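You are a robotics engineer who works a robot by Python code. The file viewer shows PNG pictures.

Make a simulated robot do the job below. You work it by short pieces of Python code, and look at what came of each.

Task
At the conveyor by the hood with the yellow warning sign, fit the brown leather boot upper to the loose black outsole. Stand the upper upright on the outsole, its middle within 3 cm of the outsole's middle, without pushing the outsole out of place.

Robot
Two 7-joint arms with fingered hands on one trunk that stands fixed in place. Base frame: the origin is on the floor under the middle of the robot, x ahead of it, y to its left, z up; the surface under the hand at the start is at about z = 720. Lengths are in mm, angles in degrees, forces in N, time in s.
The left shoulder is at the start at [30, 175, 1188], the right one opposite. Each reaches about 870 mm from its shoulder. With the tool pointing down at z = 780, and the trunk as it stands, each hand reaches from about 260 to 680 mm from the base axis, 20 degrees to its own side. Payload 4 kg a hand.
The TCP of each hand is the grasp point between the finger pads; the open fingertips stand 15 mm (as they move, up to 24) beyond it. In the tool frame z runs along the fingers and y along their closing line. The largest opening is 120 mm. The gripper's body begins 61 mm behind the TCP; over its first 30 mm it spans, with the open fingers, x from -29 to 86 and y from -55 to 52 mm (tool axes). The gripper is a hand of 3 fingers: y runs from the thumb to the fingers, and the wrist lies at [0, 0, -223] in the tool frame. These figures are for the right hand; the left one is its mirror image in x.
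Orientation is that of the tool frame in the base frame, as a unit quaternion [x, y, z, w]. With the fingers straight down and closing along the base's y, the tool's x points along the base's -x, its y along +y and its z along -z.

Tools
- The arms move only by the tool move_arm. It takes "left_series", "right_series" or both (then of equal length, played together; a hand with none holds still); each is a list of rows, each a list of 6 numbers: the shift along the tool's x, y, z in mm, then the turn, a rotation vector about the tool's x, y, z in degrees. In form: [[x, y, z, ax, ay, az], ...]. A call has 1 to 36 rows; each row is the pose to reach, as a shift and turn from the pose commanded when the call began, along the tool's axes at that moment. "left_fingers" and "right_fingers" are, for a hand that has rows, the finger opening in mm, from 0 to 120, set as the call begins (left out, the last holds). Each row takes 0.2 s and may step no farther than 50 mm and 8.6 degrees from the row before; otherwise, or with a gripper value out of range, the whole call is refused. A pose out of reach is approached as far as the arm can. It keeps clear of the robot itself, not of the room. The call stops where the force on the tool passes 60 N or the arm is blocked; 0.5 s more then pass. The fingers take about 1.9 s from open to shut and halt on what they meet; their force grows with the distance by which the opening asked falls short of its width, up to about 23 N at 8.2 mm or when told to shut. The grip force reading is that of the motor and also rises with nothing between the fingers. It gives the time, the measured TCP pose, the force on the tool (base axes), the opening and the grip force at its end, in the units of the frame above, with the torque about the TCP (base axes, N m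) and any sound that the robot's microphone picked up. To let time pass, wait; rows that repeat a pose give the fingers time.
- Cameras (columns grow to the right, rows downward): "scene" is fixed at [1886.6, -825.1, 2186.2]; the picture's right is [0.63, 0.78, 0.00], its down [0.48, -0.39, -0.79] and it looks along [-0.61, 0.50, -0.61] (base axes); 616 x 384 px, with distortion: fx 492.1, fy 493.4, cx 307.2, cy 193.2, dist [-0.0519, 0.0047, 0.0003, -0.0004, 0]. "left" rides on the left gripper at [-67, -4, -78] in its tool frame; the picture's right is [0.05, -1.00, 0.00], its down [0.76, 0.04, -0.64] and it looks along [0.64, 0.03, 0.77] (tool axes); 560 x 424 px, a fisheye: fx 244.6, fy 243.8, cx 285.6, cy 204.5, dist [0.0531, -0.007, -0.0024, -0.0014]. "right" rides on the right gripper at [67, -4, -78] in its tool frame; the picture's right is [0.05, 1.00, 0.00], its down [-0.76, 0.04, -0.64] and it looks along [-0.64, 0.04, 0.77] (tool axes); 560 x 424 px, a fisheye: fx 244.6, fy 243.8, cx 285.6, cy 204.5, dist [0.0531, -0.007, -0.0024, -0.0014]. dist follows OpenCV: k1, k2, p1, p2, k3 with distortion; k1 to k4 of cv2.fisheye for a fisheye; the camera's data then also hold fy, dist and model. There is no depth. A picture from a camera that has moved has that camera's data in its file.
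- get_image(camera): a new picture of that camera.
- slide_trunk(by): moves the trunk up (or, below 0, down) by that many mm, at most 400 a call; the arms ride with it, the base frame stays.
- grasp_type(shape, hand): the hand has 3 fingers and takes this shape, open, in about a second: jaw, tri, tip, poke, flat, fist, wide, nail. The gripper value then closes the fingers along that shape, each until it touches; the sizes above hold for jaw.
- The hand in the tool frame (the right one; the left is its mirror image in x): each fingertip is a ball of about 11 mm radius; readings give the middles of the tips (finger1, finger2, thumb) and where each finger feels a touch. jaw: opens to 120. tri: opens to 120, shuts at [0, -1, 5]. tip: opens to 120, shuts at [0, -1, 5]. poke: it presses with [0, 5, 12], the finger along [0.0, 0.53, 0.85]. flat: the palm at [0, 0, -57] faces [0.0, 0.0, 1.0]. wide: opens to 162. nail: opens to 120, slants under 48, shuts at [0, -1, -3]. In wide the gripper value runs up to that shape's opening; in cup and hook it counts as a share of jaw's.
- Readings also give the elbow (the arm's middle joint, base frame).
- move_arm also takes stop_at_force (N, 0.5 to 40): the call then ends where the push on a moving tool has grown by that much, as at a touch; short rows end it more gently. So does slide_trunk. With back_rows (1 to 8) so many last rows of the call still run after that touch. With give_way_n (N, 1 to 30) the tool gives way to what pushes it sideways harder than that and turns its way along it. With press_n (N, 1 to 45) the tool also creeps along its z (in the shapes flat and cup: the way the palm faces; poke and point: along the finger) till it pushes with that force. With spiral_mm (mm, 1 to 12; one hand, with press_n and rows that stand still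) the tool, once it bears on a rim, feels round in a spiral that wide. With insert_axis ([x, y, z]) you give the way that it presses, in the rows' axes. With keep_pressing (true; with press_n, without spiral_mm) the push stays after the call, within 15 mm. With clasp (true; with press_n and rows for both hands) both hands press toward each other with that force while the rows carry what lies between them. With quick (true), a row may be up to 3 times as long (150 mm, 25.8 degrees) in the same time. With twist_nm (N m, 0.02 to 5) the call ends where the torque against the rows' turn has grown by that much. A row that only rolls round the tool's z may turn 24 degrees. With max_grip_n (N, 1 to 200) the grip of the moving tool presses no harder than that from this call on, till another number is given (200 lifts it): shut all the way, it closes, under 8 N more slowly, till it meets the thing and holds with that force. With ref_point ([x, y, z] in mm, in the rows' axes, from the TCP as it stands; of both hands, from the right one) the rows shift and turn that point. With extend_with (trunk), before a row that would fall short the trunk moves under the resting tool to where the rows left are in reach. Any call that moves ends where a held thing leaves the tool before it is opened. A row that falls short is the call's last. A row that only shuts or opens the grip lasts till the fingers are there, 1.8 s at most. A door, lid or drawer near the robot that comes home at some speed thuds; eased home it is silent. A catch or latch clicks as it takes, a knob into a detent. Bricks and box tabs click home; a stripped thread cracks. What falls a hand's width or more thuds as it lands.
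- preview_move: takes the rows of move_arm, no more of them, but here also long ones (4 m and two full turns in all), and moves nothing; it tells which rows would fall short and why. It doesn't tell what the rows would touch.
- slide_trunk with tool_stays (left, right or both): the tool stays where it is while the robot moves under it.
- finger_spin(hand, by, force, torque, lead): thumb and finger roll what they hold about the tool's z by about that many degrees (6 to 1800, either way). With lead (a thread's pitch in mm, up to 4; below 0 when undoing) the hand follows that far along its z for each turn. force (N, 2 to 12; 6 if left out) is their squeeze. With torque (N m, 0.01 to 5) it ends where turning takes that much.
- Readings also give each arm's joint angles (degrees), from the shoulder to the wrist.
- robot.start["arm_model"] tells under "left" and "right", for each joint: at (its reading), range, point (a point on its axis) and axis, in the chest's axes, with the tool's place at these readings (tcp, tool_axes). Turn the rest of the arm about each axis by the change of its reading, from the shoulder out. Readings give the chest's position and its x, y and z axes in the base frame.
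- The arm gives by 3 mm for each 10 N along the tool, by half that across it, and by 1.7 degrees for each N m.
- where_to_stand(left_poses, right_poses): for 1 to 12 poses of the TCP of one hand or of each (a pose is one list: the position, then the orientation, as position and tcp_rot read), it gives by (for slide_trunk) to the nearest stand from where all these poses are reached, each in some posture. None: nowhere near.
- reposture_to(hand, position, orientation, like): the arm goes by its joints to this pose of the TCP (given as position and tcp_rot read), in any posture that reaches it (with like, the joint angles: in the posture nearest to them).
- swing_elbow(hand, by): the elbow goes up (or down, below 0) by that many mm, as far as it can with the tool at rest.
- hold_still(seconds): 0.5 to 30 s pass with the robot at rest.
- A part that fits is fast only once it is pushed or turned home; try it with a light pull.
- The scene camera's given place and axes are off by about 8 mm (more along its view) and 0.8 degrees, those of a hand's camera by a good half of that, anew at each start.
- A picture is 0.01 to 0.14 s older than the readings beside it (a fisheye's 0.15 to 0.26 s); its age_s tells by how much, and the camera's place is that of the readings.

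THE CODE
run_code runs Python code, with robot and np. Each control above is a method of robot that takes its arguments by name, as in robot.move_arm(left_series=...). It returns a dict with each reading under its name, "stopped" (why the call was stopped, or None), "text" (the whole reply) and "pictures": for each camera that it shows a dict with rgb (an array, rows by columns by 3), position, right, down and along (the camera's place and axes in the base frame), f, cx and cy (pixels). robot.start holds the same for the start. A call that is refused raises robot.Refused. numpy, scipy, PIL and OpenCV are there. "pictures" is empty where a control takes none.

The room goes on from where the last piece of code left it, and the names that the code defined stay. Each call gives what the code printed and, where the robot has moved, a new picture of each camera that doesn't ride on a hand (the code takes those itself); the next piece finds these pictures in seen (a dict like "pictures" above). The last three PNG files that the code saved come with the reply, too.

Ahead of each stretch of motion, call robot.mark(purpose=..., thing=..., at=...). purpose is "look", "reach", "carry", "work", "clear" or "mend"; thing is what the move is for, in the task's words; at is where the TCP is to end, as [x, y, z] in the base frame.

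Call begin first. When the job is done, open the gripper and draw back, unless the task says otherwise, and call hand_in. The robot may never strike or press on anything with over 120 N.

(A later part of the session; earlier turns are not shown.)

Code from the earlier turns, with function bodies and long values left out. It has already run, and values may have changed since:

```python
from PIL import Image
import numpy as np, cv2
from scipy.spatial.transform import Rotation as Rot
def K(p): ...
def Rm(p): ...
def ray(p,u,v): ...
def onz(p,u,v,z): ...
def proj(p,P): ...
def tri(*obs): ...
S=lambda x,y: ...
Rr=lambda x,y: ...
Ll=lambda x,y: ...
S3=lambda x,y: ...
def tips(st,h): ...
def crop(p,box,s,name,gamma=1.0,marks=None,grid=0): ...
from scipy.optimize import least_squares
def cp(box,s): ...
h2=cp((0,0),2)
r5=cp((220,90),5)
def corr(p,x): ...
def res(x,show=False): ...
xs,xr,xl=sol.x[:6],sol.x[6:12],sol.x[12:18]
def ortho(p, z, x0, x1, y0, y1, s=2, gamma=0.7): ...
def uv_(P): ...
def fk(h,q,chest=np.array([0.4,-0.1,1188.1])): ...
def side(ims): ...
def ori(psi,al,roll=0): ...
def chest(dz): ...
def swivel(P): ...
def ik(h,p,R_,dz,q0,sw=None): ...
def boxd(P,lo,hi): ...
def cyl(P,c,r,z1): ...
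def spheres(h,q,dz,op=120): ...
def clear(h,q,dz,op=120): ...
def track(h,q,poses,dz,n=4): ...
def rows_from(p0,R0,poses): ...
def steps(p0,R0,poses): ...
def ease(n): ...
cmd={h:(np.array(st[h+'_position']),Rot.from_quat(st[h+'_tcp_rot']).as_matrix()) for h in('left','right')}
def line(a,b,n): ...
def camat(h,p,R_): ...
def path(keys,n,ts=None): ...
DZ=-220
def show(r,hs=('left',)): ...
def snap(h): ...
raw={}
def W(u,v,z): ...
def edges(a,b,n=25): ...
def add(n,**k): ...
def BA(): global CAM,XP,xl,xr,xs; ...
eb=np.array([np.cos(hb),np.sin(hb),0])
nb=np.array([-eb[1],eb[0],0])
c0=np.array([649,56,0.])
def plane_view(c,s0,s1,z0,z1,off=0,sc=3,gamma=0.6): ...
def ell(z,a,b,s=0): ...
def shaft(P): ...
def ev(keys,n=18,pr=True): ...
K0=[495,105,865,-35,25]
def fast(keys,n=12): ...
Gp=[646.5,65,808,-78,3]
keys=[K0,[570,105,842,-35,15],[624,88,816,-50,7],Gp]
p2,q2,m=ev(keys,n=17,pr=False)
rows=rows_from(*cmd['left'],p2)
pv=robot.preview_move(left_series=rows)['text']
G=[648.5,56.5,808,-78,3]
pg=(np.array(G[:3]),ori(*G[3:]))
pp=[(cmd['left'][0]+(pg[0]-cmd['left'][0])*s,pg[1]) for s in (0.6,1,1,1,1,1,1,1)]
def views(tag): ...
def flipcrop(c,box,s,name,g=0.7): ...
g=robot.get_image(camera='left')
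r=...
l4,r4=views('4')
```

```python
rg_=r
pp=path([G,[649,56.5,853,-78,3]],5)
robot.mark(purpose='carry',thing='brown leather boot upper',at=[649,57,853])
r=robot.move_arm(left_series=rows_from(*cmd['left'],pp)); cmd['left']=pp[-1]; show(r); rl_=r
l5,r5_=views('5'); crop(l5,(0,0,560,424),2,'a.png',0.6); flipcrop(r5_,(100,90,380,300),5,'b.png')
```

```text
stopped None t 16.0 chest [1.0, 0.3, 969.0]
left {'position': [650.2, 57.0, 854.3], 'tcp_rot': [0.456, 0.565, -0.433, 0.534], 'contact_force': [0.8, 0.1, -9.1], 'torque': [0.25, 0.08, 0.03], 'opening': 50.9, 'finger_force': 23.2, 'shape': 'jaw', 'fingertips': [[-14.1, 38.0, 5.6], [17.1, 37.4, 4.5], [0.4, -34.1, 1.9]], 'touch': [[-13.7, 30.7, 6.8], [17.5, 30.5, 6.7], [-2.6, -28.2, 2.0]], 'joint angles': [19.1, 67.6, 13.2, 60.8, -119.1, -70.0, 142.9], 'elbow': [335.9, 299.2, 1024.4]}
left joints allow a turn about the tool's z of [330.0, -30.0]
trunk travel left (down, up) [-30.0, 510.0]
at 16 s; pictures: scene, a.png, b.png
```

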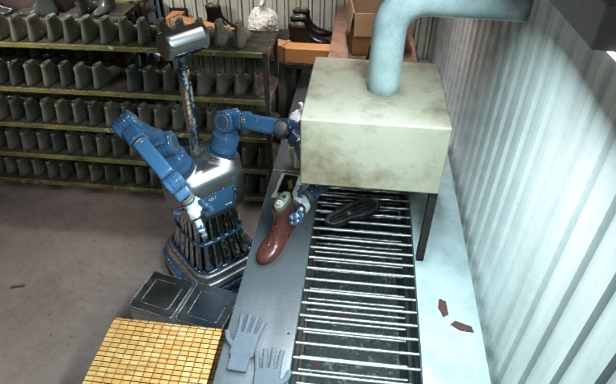

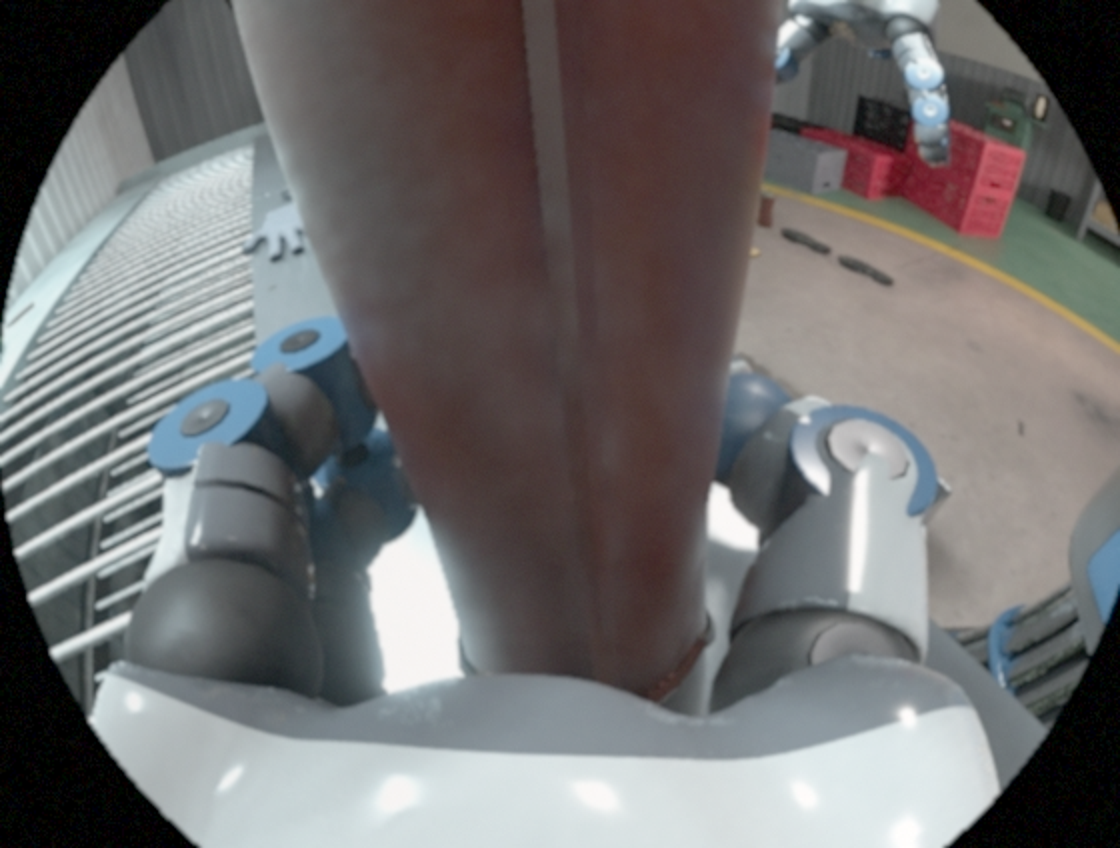

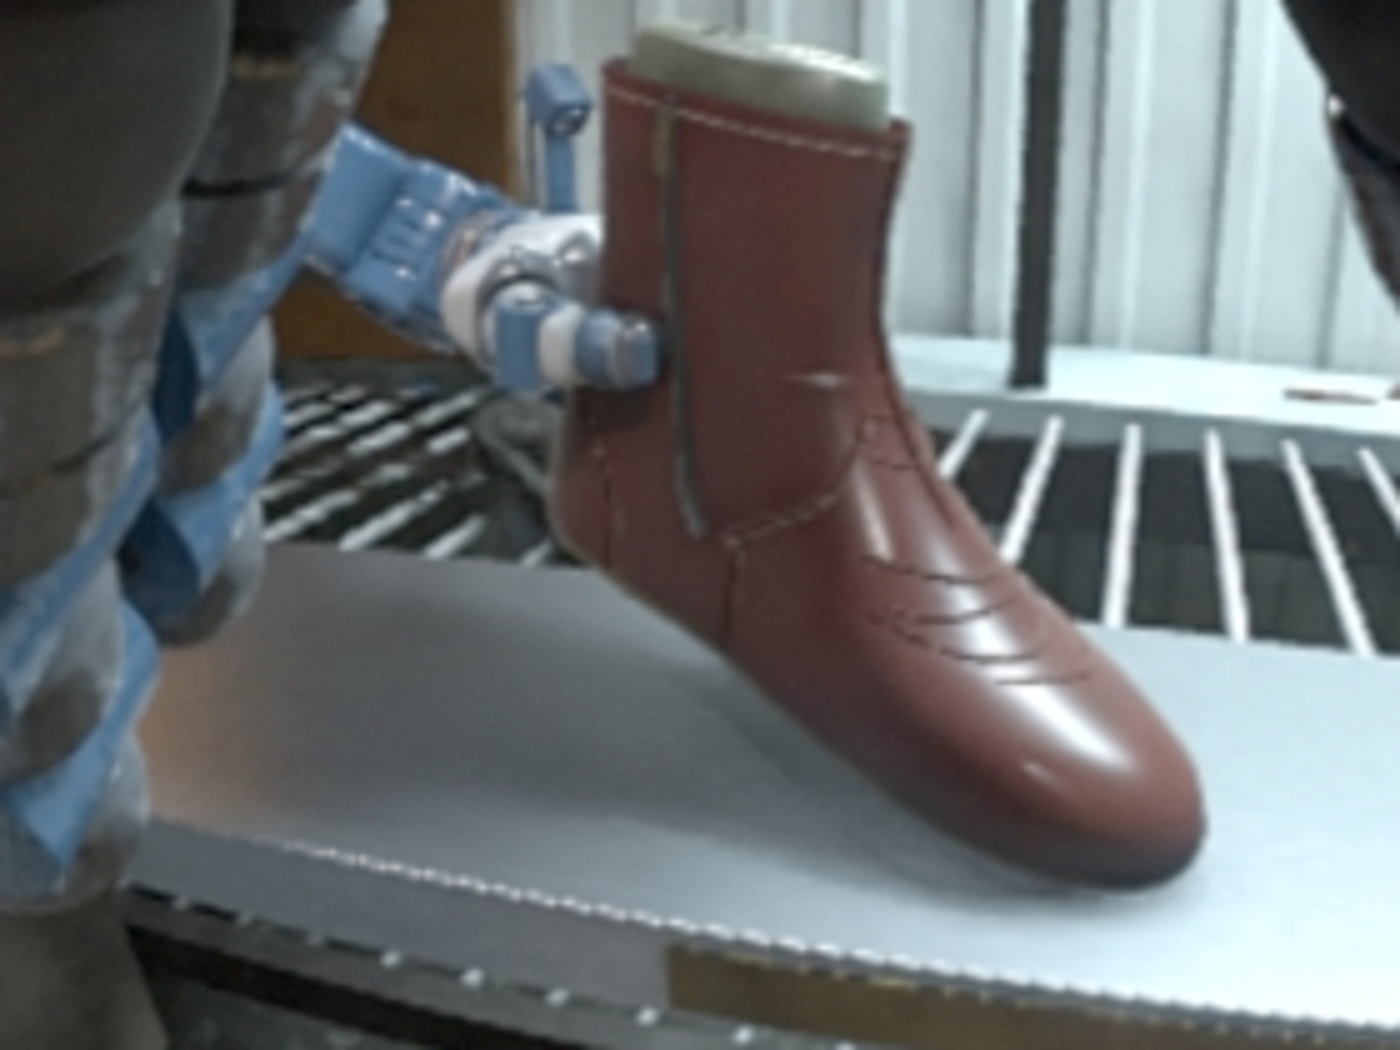

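```python
sc5=dict(CAM['s']); sc5['rgb']=seen['scene']['rgb']
F5=lambda x,y:(559-(100+(x+.5)/5-.5),423-(90+(y+.5)/5-.5))
L2=cp((120,0),5)
r4c=corr(raw['r4'],xr)
BF={}
BF['ziptop']=tri((CAM['r0'],*r5(803,416)),(CAM['l2'],*h2(502,38)),(r4c,*F5(636,244)))
BF['zipbot']=tri((CAM['r0'],*r5(553,220)),(CAM['l2'],*L2(800,577)),(r4c,*F5(738,646)))
BF['junc']=tri((CAM['l2'],*L2(825,538)),(r4c,*F5(783,645)))
BF['seambot']=tri((CAM['l2'],*L2(858,618)),(r4c,*F5(789,755)))
BF['heelseam']=tri((CAM['l2'],*L2(732,780)),(r4c,*F5(658,712)))
for k,v in BF.items(): print(k,v, np.round([(v[0]-c0)@eb,(v[0]-c0)@nb]))
crop(sc5,(245,180,325,275),11,'a.png',0.7)
crop(CAM['r0'],(225,120,330,200),11,'b.png',0.6)
flipcrop(r4,(240,190,370,280),10,'c.png')
```

```text
ziptop (array([616.9,  41.4, 888.8]), [1.1, 0.8, 0.8]) [  0. -35.]
zipbot (array([634.9,  11.1, 759. ]), [0.6, 0.4, 1.0]) [ 35. -31.]
junc (array([643.8,  -1.4, 760.7]), [2.7, 2.7]) [ 50. -28.]
seambot (array([642.2, -10.3, 726.2]), [0.9, 0.9]) [ 58. -33.]
heelseam (array([619.6,  44.8, 723.2]), [0.3, 0.3]) [ -2. -31.]
at 16 s; pictures: a.png, b.png, c.png
```

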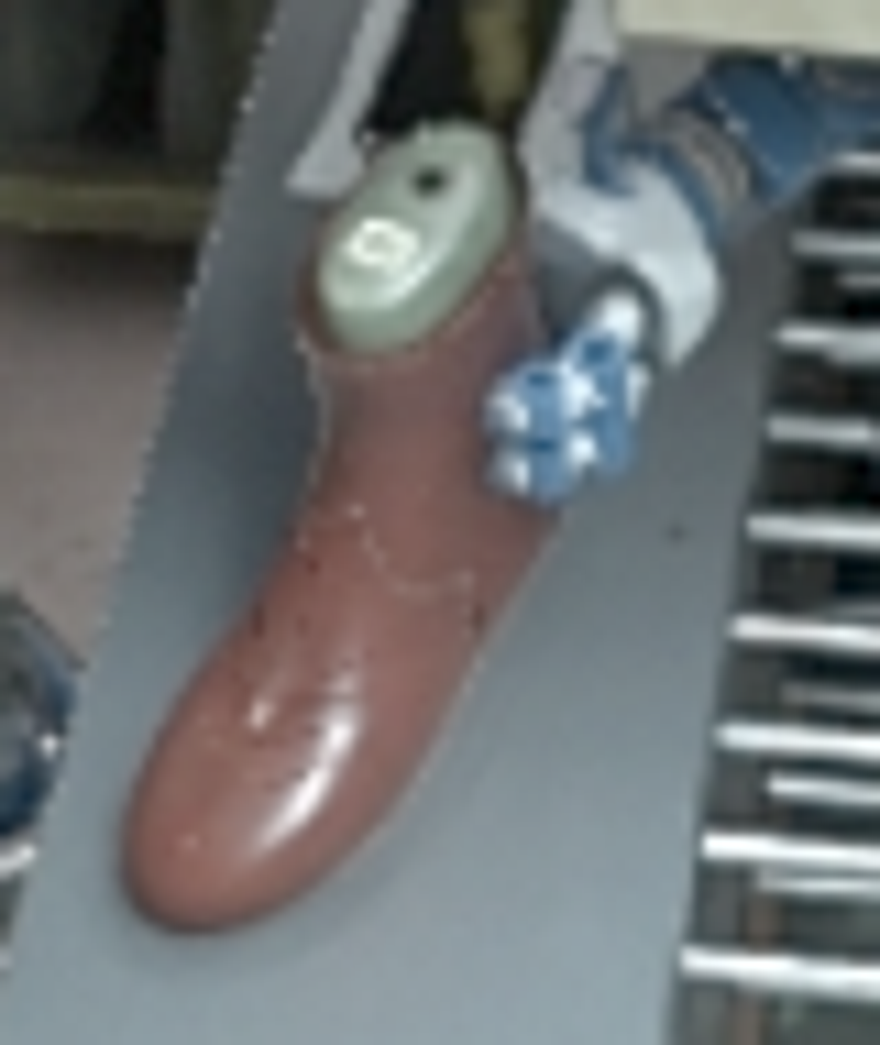

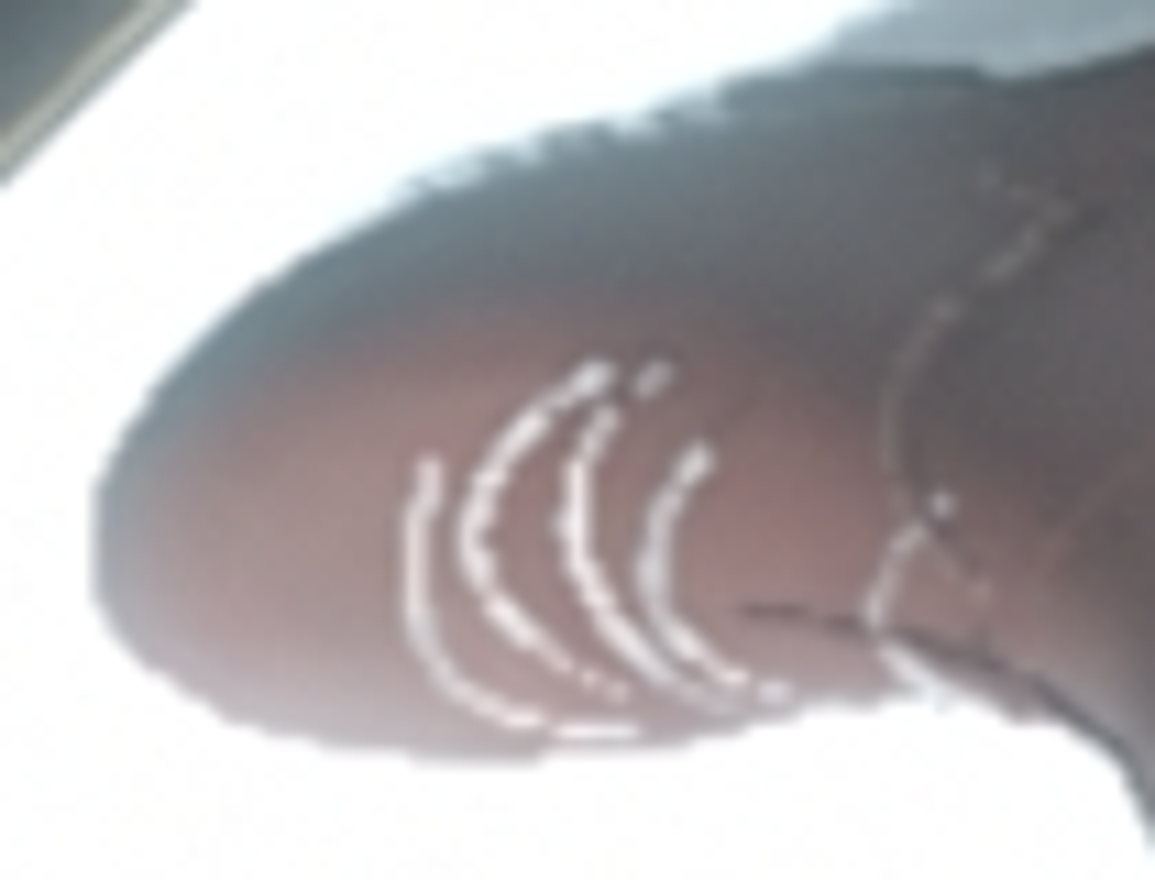

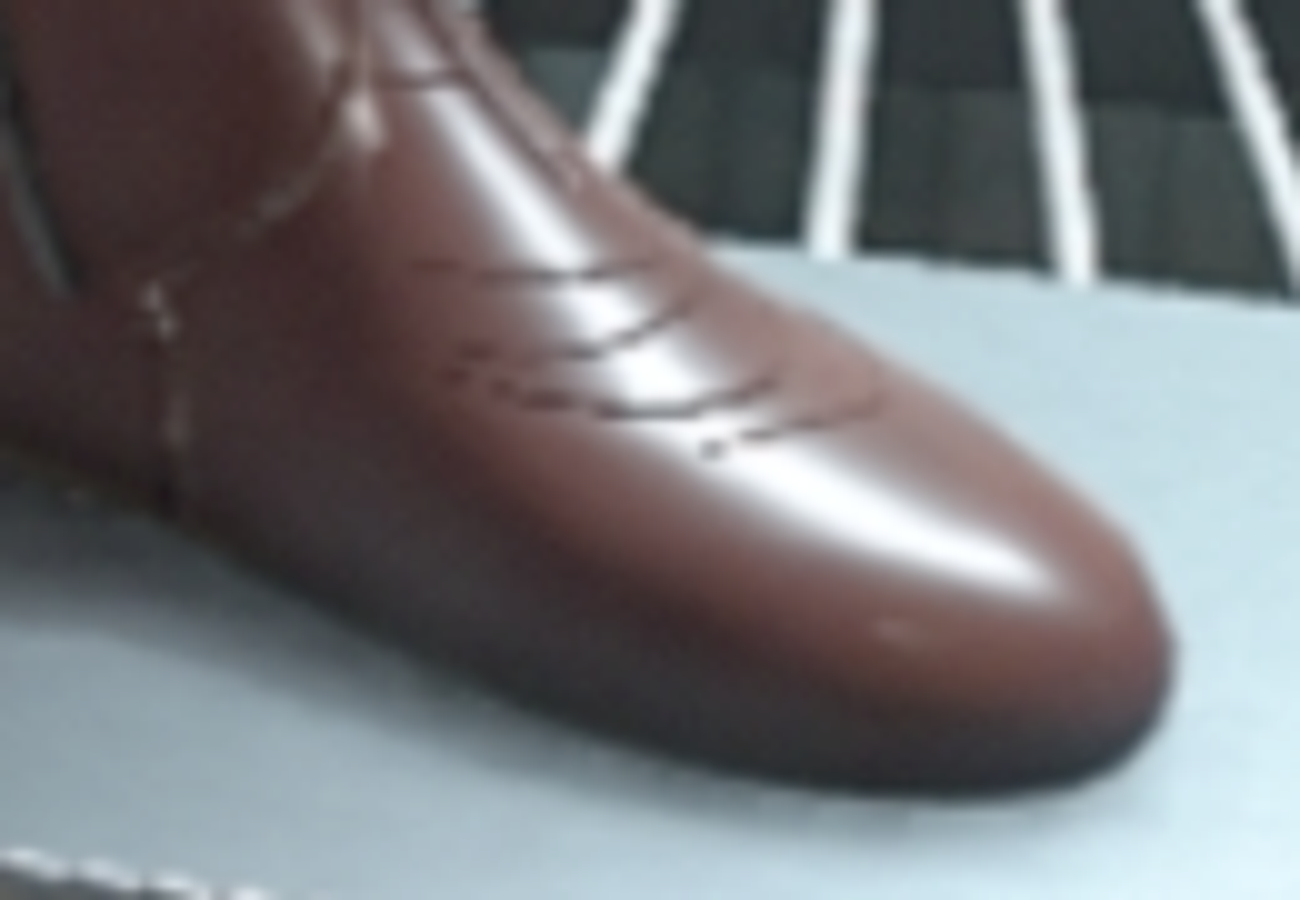

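```python
MB={k:np.array(v[0]) for k,v in BF.items()}; MB['hole']=XP['hole']; MB['label']=XP['label']
Rb0=np.array([eb,nb,[0,0,1]]).T; ob0=c0+[0,0,721.5]
ML={k:Rb0.T@(v-ob0) for k,v in MB.items()}
def bR(x): return Rot.from_euler('ZYX',x[3:6],degrees=True).as_matrix()
def fitpose(obs,x0,prior=None):
    def f(x):
        r=np.concatenate([proj(c,x[:3]+bR(x)@ML[k])[0]-uv for k,c,uv in obs])
        return r if prior is None else np.r_[r,(x-x0)/prior]
    s=least_squares(f,x0); print('res',s.fun.round(1)); return s.x
A11=cp((245,180),11)
obs=[('ziptop',r5_,F5(672,105)),('zipbot',r5_,F5(702,535)),('junc',r5_,F5(737,542)),('seambot',r5_,F5(725,645)),('heelseam',r5_,F5(608,575)),('hole',sc5,A11(428,179)),('label',sc5,A11(378,244))]
x5=fitpose(obs,np.r_[ob0+[0,0,45],-66,10,0]); print(x5.round(1))
# bottom outline of the boot
prof=np.array([[-60,0],[-55,17],[-40,29],[-2,32],[58,35],[100,43],[135,45],[170,37],[195,24],[207,11],[211,0]],float)
OUT=np.vstack([np.c_[prof[:,0],prof[:,1],np.full(len(prof),4)],np.c_[prof[::-1,0],-prof[::-1,1],np.full(len(prof),4)]])
def outl(x): return x[:3]+OUT@bR(x).T
x0b=np.r_[ob0,-66,0,0]
print('toe z',outl(x5)[8:11].round())
def two(cA,xa,cB,xb,box,s):
    crop(cA,box,s,'t1.png',0.7,proj(cA,outl(xa))); crop(cB,box,s,'t2.png',0.7,proj(cB,outl(xb)))
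    return side([Image.open('t1.png'),Image.open('t2.png')])
two(r4c,x0b,r5_,x5,(190,140,360,330),4).rotate(180).save('a.png')
two(CAM['s'],x0b,sc5,x5,(245,180,325,275),8).save('b.png')
crop(CAM['r0'],(220,100,440,240),5,'c.png',0.6,proj(CAM['r0'],outl(x0b)))
```

```text
res [-0.   0.   0.9  0.7 -0.3 -0.5 -0.6 -0.7 -0.1  0.4 -0.  -0.1  0.2 -0.1]
[ 6.426e+02  7.750e+01  7.686e+02 -6.830e+01  1.420e+01  7.000e-01]
toe z [[ 735.  -90.  725.]
 [ 727. -106.  722.]
 [ 719. -113.  721.]]
at 16 s; pictures: t2.png, b.png, c.png
```

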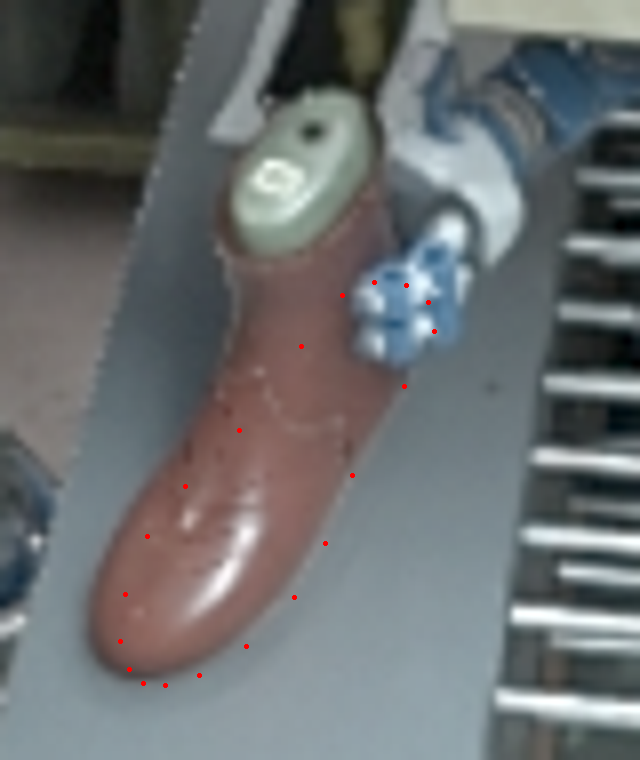

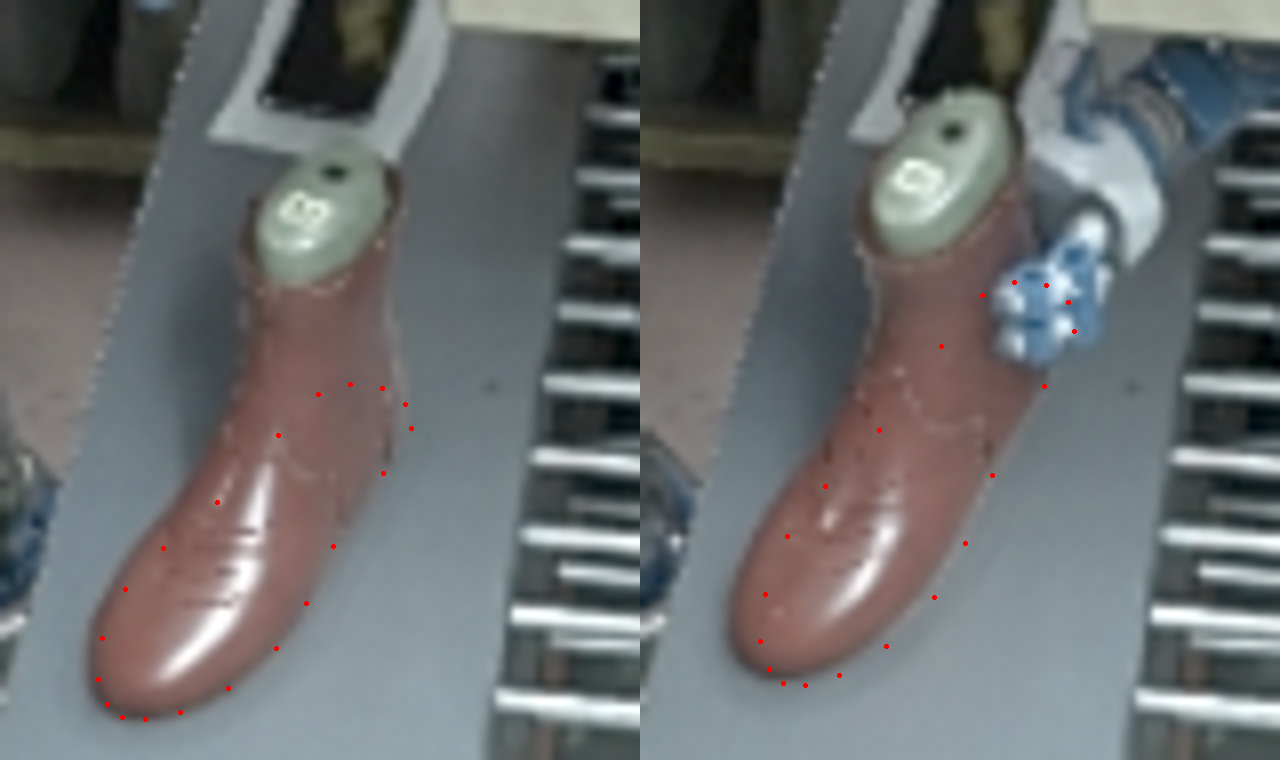

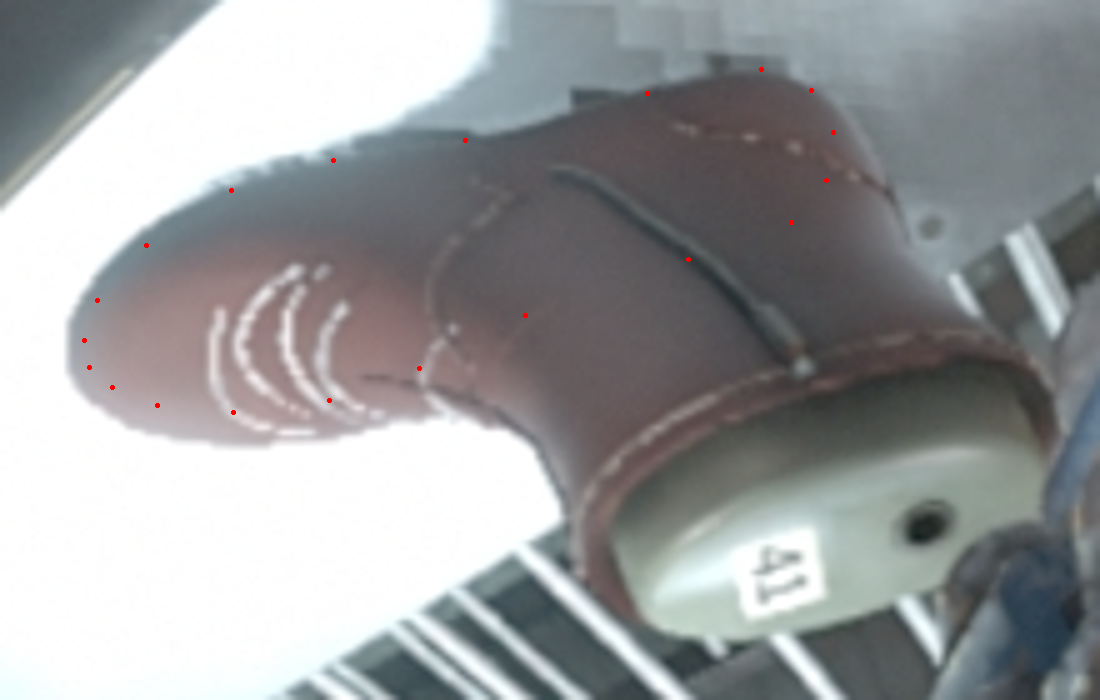

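```python
K5=[649,56.5,853,-78,3]; K6=[652,59,885,-76,-5]
pp=path([K5,K6],6)
q=track('left',np.array(r['left_joint angles']),pp,DZ)[-1][0]; print(clear('left',q,DZ,55))
robot.mark(purpose='carry',thing='brown leather boot upper',at=K6[:3])
r=robot.move_arm(left_series=rows_from(*cmd['left'],pp)); cmd['left']=pp[-1]; show(r); r6_=r
l6,r6=views('6'); crop(l6,(0,0,560,424),2,'a.png',0.6); flipcrop(r6,(100,70,380,280),5,'b.png')
```

```text
{'hood': 67, 'tun': 38, 'cup': 82, 'table': 79, 'shaft': -15}
stopped None t 17.5 chest [1.0, 0.3, 969.2]
left {'position': [650.1, 58.9, 885.8], 'tcp_rot': [0.415, 0.534, -0.454, 0.581], 'contact_force': [0.1, 1.0, -9.0], 'torque': [0.35, 0.16, 0.03], 'opening': 49.3, 'finger_force': 23.0, 'shape': 'jaw', 'fingertips': [[-13.6, 36.2, 5.3], [15.9, 36.1, 5.2], [-0.5, -34.5, 3.4]], 'touch': [[-15.5, 29.7, 6.4], [17.5, 29.2, 6.1], [-2.0, -28.0, 3.0]], 'joint angles': [21.9, 67.2, 18.3, 63.1, -115.4, -70.9, 140.3], 'elbow': [330.8, 309.8, 1023.7]}
left joints allow a turn about the tool's z of [330.0, -30.0]
trunk travel left (down, up) [-30.0, 510.0]
at 18 s; pictures: scene, a.png, b.png
```

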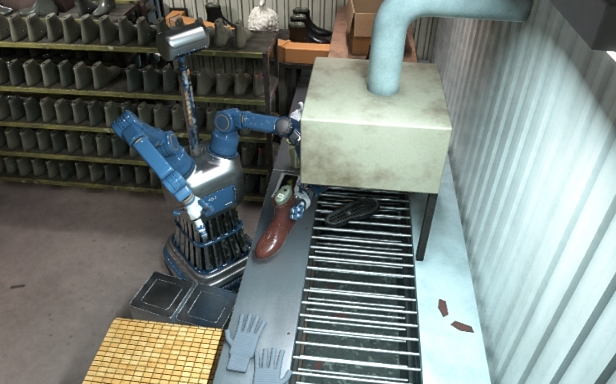

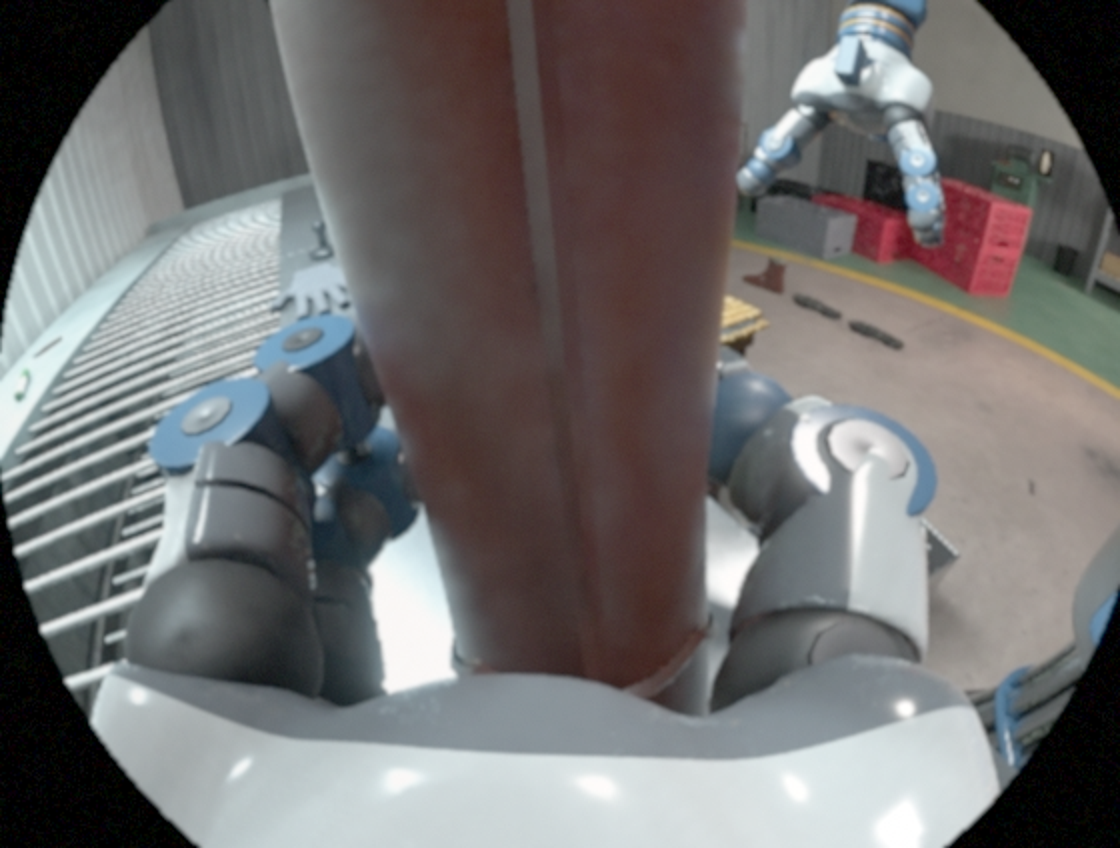

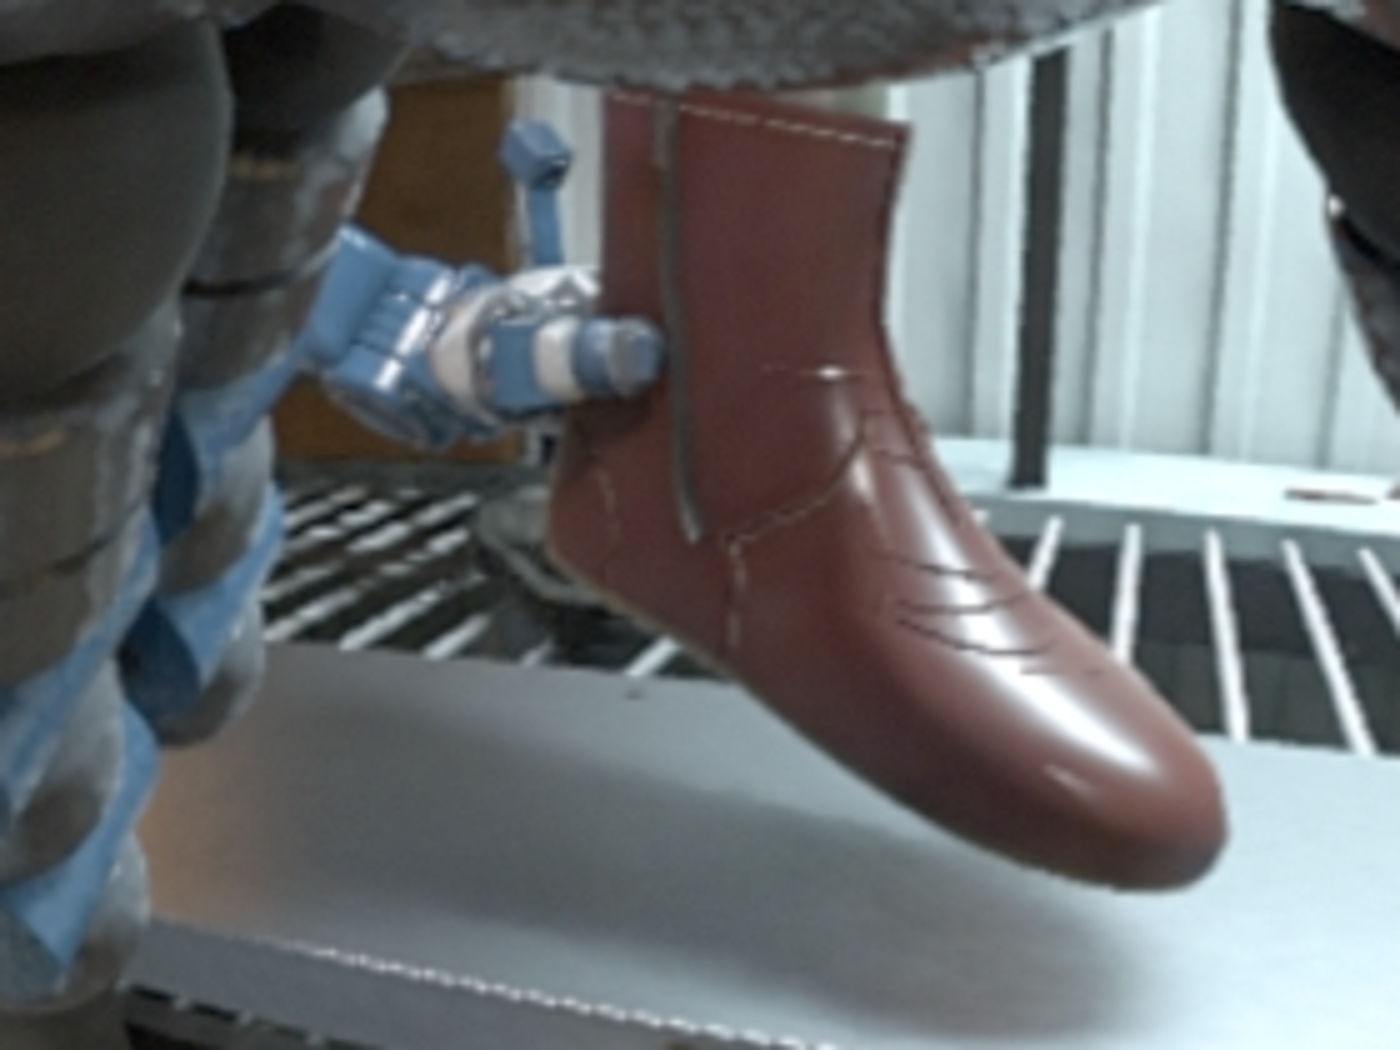

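```python
l6b,r6b=views('6b')
sc6=dict(CAM['s']); sc6['rgb']=robot.get_image(camera='scene')['pictures']['scene']['rgb']
def flow(a,b,box):
    ga=cv2.cvtColor(a['rgb'],cv2.COLOR_RGB2GRAY)[box[1]:box[3],box[0]:box[2]].astype(np.float32); gb=cv2.cvtColor(b['rgb'],cv2.COLOR_RGB2GRAY)[box[1]:box[3],box[0]:box[2]].astype(np.float32)
    return np.round(cv2.phaseCorrelate(ga,gb,cv2.createHanningWindow(ga.shape[::-1],cv2.CV_32F))[0],2)
print('toe shift',flow(r6,r6b,(205,160,285,250)))
flipcrop(r6b,(100,70,380,280),5,'b.png'); crop(sc6,(245,170,325,265),11,'a.png',0.7)
```

```text
toe shift [-0.01  0.08]
at 18 s; pictures: b.png, a.png
```

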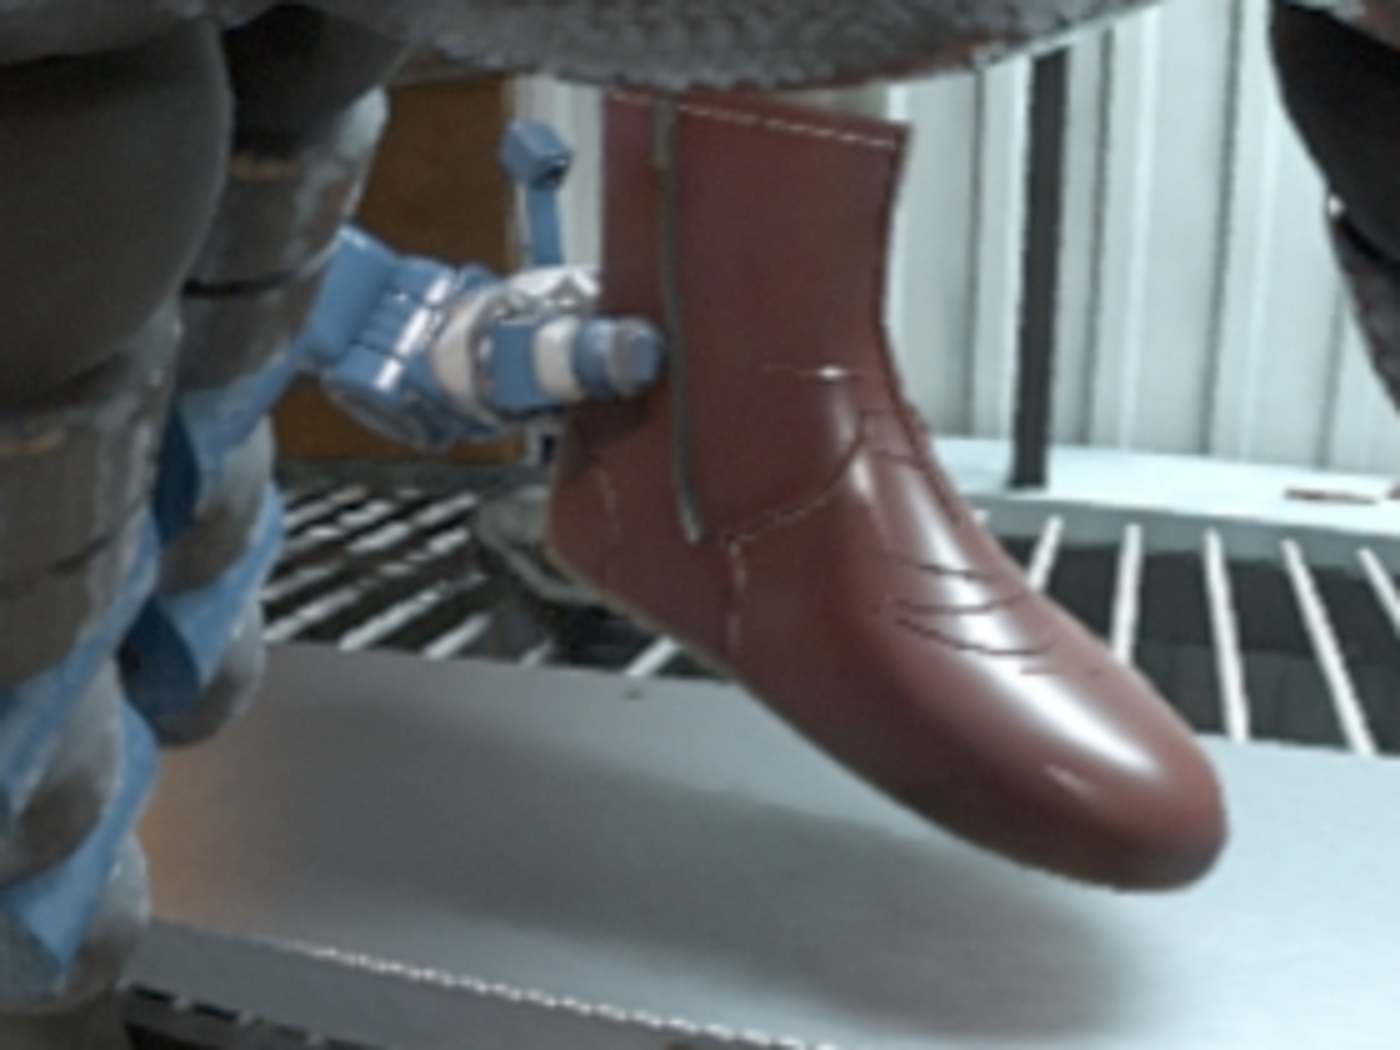

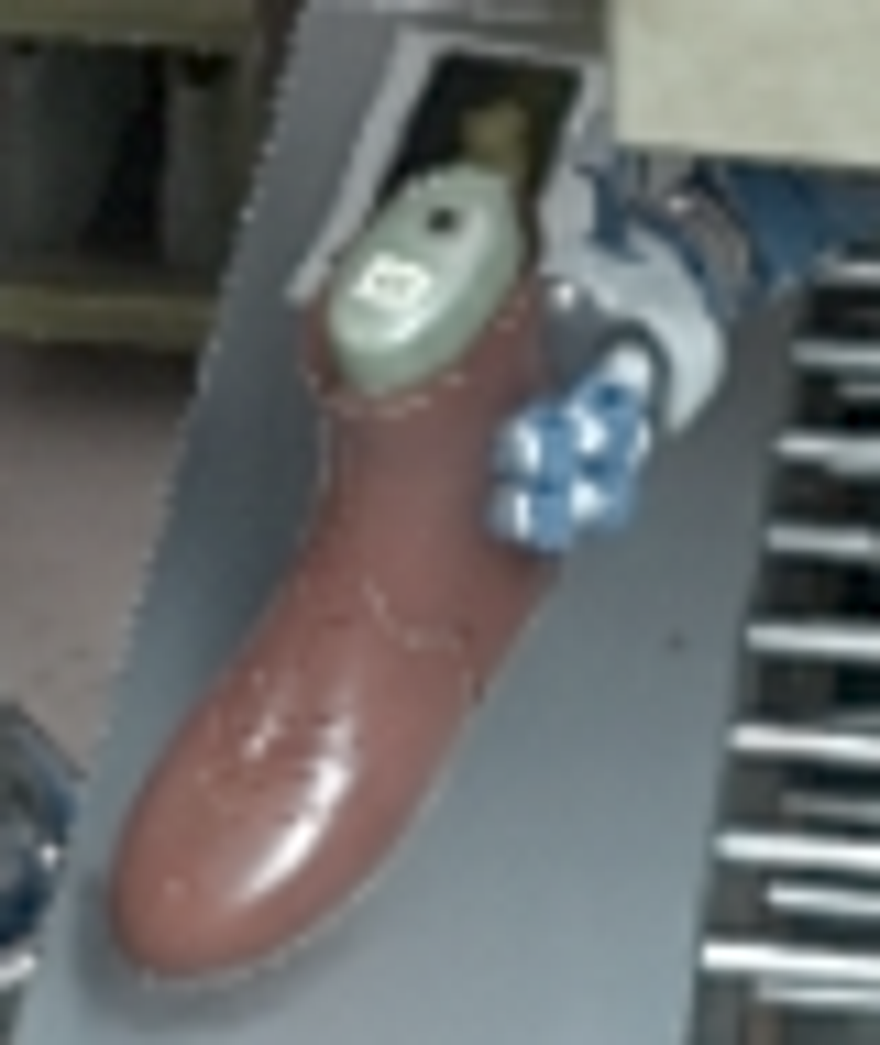

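```python
tp=tri((CAM['s'],256.0+6,269.8-6),(r4c,*F5(1290-75,898-75))); print(tp); ML['toe']=Rb0.T@(tp[0]-ob0); print(ML['toe'])
F6=lambda x,y:F5(x,y-100); A6=cp((245,170),11)
obs=[('ziptop',r6b,F6(670,107)),('zipbot',r6b,F6(697,540)),('junc',r6b,F6(733,542)),('seambot',r6b,F6(730,660)),('hole',sc6,A6(441,220)),('label',sc6,A6(392,283)),('toe',sc6,(261,253.1)),('toe',r6b,F6(1228-75,890-75))]
x6=fitpose(obs,x5); print(x6.round(1).tolist(), 'toe z',outl(x6)[10].round())
def pose(r,h='left'): return np.array(r[h+'_position']),Rot.from_quat(r[h+'_tcp_rot']).as_matrix()
p6,R6=pose(r6_)
tcp_in_boot=bR(x6).T@(p6-x6[:3]); print('tcp in boot',tcp_in_boot.round(1))
print('hand',np.degrees(np.arctan2(R6[1,2],R6[0,2])),np.degrees(-np.arcsin(R6[2,2])))
# outsole axis
side([ortho(CAM['s'],731,620,800,200,560,2.5,0.55)]).save('a.png')
```

```text
(array([ 725.1, -120.3,  735.4]), [1.8, 1.8])
[192.01072272  -2.18686085  13.9       ]
res [ 0.1  1.2 -0.1  0.1 -1.1 -1.7  0.3 -0.4  0.2  0.3 -0.1  0.  -0.4  0.3
  1.   1. ]
[645.0, 73.4, 796.9, -71.6, 11.5, -0.9] toe z [ 711. -123.  759.]
tcp in boot [-2.7 -1.2 90.2]
hand -75.85716558487398 -4.945308876698927
at 18 s; pictures: a.png
```

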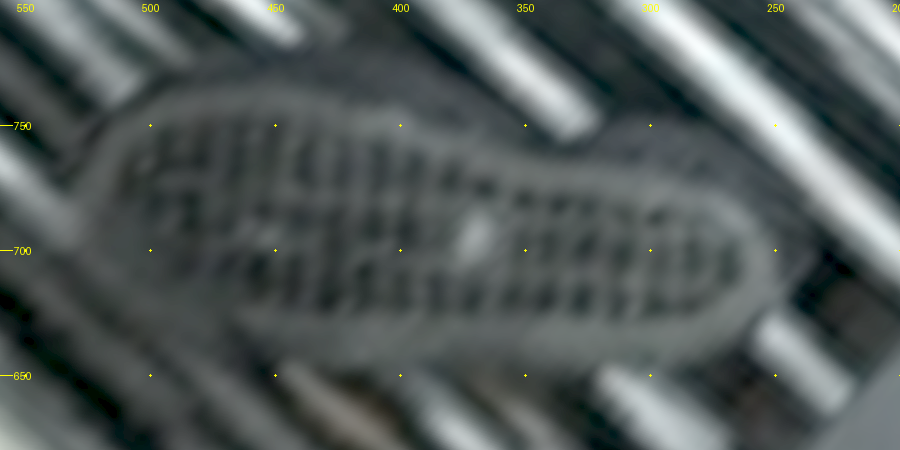

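```python
qn=np.array(r6_['left_joint angles'])
H=[694,336,880,77,-5]
keys=[K6,[725,85,885,-42,-5],[762,175,885,0,-5],[745,280,883,42,-5],H]
ps_=path(keys,30,ts=np.array([0,34,76,118,153])/153); print(steps(*cmd['left'],ps_))
Tb=(R6.T@(x6[:3]-p6),R6.T@bR(x6))
T=track('left',qn,ps_,DZ)
for (q,e),(p,R_) in list(zip(T,ps_))[1::2]:
    c=clear('left',q,DZ,55); toe=p+R_@(Tb[0]+Tb[1]@[211,0,4])
    print(p.round(),q.round(),round(e,1),c['hood'],c['tun'],c['cup'],c['table'],toe.round())
land=[(np.array(k[:3],float),ori(*k[3:])) for k in ([694,336,859,77,-5],[697,327,840,77,-2],[699,314.6,821,76.5,2],[678,228,825,74,2],[640,150,850,60,8])]
for (q,e),(p,R_) in zip(track('left',q,land,DZ),land): print(p,q.round(),round(e,1),clear('left',q,DZ),fk('left',q,chest(DZ))[2][5].round())
print(robot.preview_move(left_series=rows_from(*cmd['left'],ps_+land))['text'])
```

```text
(np.float64(17.391502350217806), np.float64(6.496266666666656))
[667.  61. 885.] [  22.   67.   19.   65. -112.  -66.  137.] 0.0 65 36 80 79 [ 745. -115.  758.]
[686.  65. 885.] [  23.   66.   22.   68. -106.  -58.  132.] 0.0 64 36 78 79 [787. -99. 758.]
[706.  73. 885.] [ 25.  65.  25.  72. -97. -50. 122.] 0.0 61 37 75 79 [832. -73. 758.]
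[724.  84. 885.] [ 27.  65.  30.  77. -83. -42. 107.] 0.0 59 39 69 79 [874. -36. 758.]
[739. 102. 885.] [ 28.  65.  33.  82. -61. -40.  85.] 0.0 58 44 67 79 [910.  15. 758.]
[752. 129. 885.] [ 27.  64.  31.  84. -39. -45.  69.] 0.0 58 54 75 79 [938.  81. 758.]
[761. 161. 885.] [ 24.  64.  30.  85. -21. -53.  57.] 0.0 61 63 85 79 [953. 155. 758.]
[761. 192. 885.] [ 22.  65.  29.  85.  -7. -62.  48.] 0.0 66 71 93 79 [950. 230. 758.]
[757. 226. 884.] [ 20.  67.  29.  82.   4. -70.  42.] 0.0 71 75 97 78 [933. 305. 757.]
[751. 258. 884.] [ 18.  69.  30.  77.  12. -78.  37.] 0.0 78 80 100 78 [905. 373. 757.]
[744. 284. 883.] [ 16.  72.  31.  70.  19. -85.  32.] 0.0 90 88 106 77 [872. 427. 756.]
[732. 303. 882.] [ 14.  76.  32.  62.  23. -91.  29.] 0.0 104 99 114 76 [832. 467. 755.]
[718. 318. 881.] [ 12.  79.  32.  54.  27. -96.  26.] 0.0 109 111 121 75 [790. 496. 754.]
[705. 329. 881.] [ 11.  82.  33.  47.  29. -99.  23.] 0.0 110 123 128 75 [752. 515. 754.]
[694. 336. 880.] [   9.   85.   33.   40.   30. -101.   21.] 0.0 110 135 136 74 [723. 526. 753.]
[694. 336. 859.] [   9.   88.   32.   37.   30. -100.   22.] 0.0 {'hood': 131, 'tun': 142, 'cup': 138, 'table': 53, 'shaft': -44} [644. 120. 840.]
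[697. 327. 840.] [  7.  91.  34.  32.  31. -98.  21.] 0.0 {'hood': 146, 'tun': 154, 'cup': 147, 'table': 46, 'shaft': -54} [647. 110. 832.]
[699.  314.6 821. ] [  6.  93.  36.  29.  33. -96.  21.] 0.0 {'hood': 159, 'tun': 164, 'cup': 154, 'table': 42, 'shaft': -55} [647.  98. 829.]
[678. 228. 825.] [   2.   91.   37.   42.   34. -107.   25.] 0.0 {'hood': 155, 'tun': 183, 'cup': 166, 'table': 46, 'shaft': -45} [617.  14. 833.]
[640. 150. 850.] [   6.   80.   43.   75.   37. -115.   31.] 0.0 {'hood': 135, 'tun': 148, 'cup': 151, 'table': 91, 'shaft': -35} [530. -41. 881.]
every row is in reach
left fingertips at the last pose, as now bent (base frame): [[611.0, 175.0, 864.0], [609.0, 171.0, 834.0], [670.0, 136.0, 851.0]]
at 18 s; pictures: scene
```

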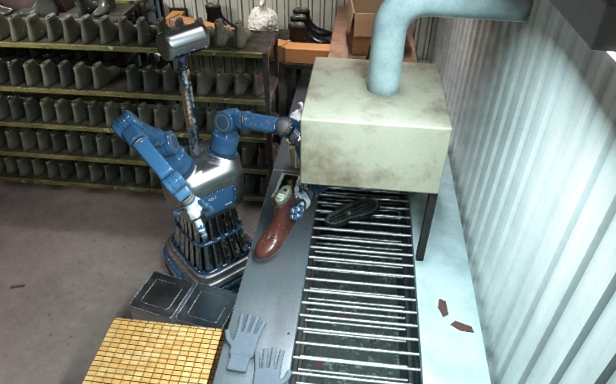

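```python
H=[694,336,883,77,-5]
keys=[K6,[725,85,890,-42,-5],[762,175,893,0,-5],[745,280,891,42,-5],H]
ps_=path(keys,32,ts=np.array([0,34,76,118,153])/153)
robot.mark(purpose='carry',thing='brown leather boot upper',at=H[:3])
r=robot.move_arm(left_series=rows_from(*cmd['left'],ps_)); cmd['left']=ps_[-1]; show(r); r7_=r
l7,r7=views('7')
def scene():
    c=dict(CAM['s']); c['rgb']=robot.get_image(camera='scene')['pictures']['scene']['rgb']; return c
sc7=scene()
crop(l7,(0,0,560,424),2,'a.png',0.6); flipcrop(r7,(150,90,290,220),8,'b.png',0.6); crop(sc7,(295,165,395,240),13,'c.png',0.6)
```

```text
stopped None t 24.4 chest [1.2, 1.0, 967.6]
left {'position': [691.4, 335.7, 882.9], 'tcp_rot': [-0.423, 0.531, 0.458, 0.573], 'contact_force': [0.5, 0.0, -8.7], 'torque': [-0.37, 0.09, -0.02], 'opening': 48.7, 'finger_force': 23.3, 'shape': 'jaw', 'fingertips': [[-15.3, 37.1, 4.9], [14.8, 34.6, 4.9], [-0.5, -34.5, 3.4]], 'touch': [[-16.0, 28.7, 5.4], [15.4, 27.2, 6.1], [-4.2, -28.4, 3.5]], 'joint angles': [8.9, 82.8, 31.1, 42.9, 33.1, -101.9, 22.0], 'elbow': [362.3, 211.4, 966.2]}
left joints allow a turn about the tool's z of [200.0, -160.0]
trunk travel left (down, up) [-30.0, 510.0]
at 24 s; pictures: scene, a.png, b.png, c.png
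```

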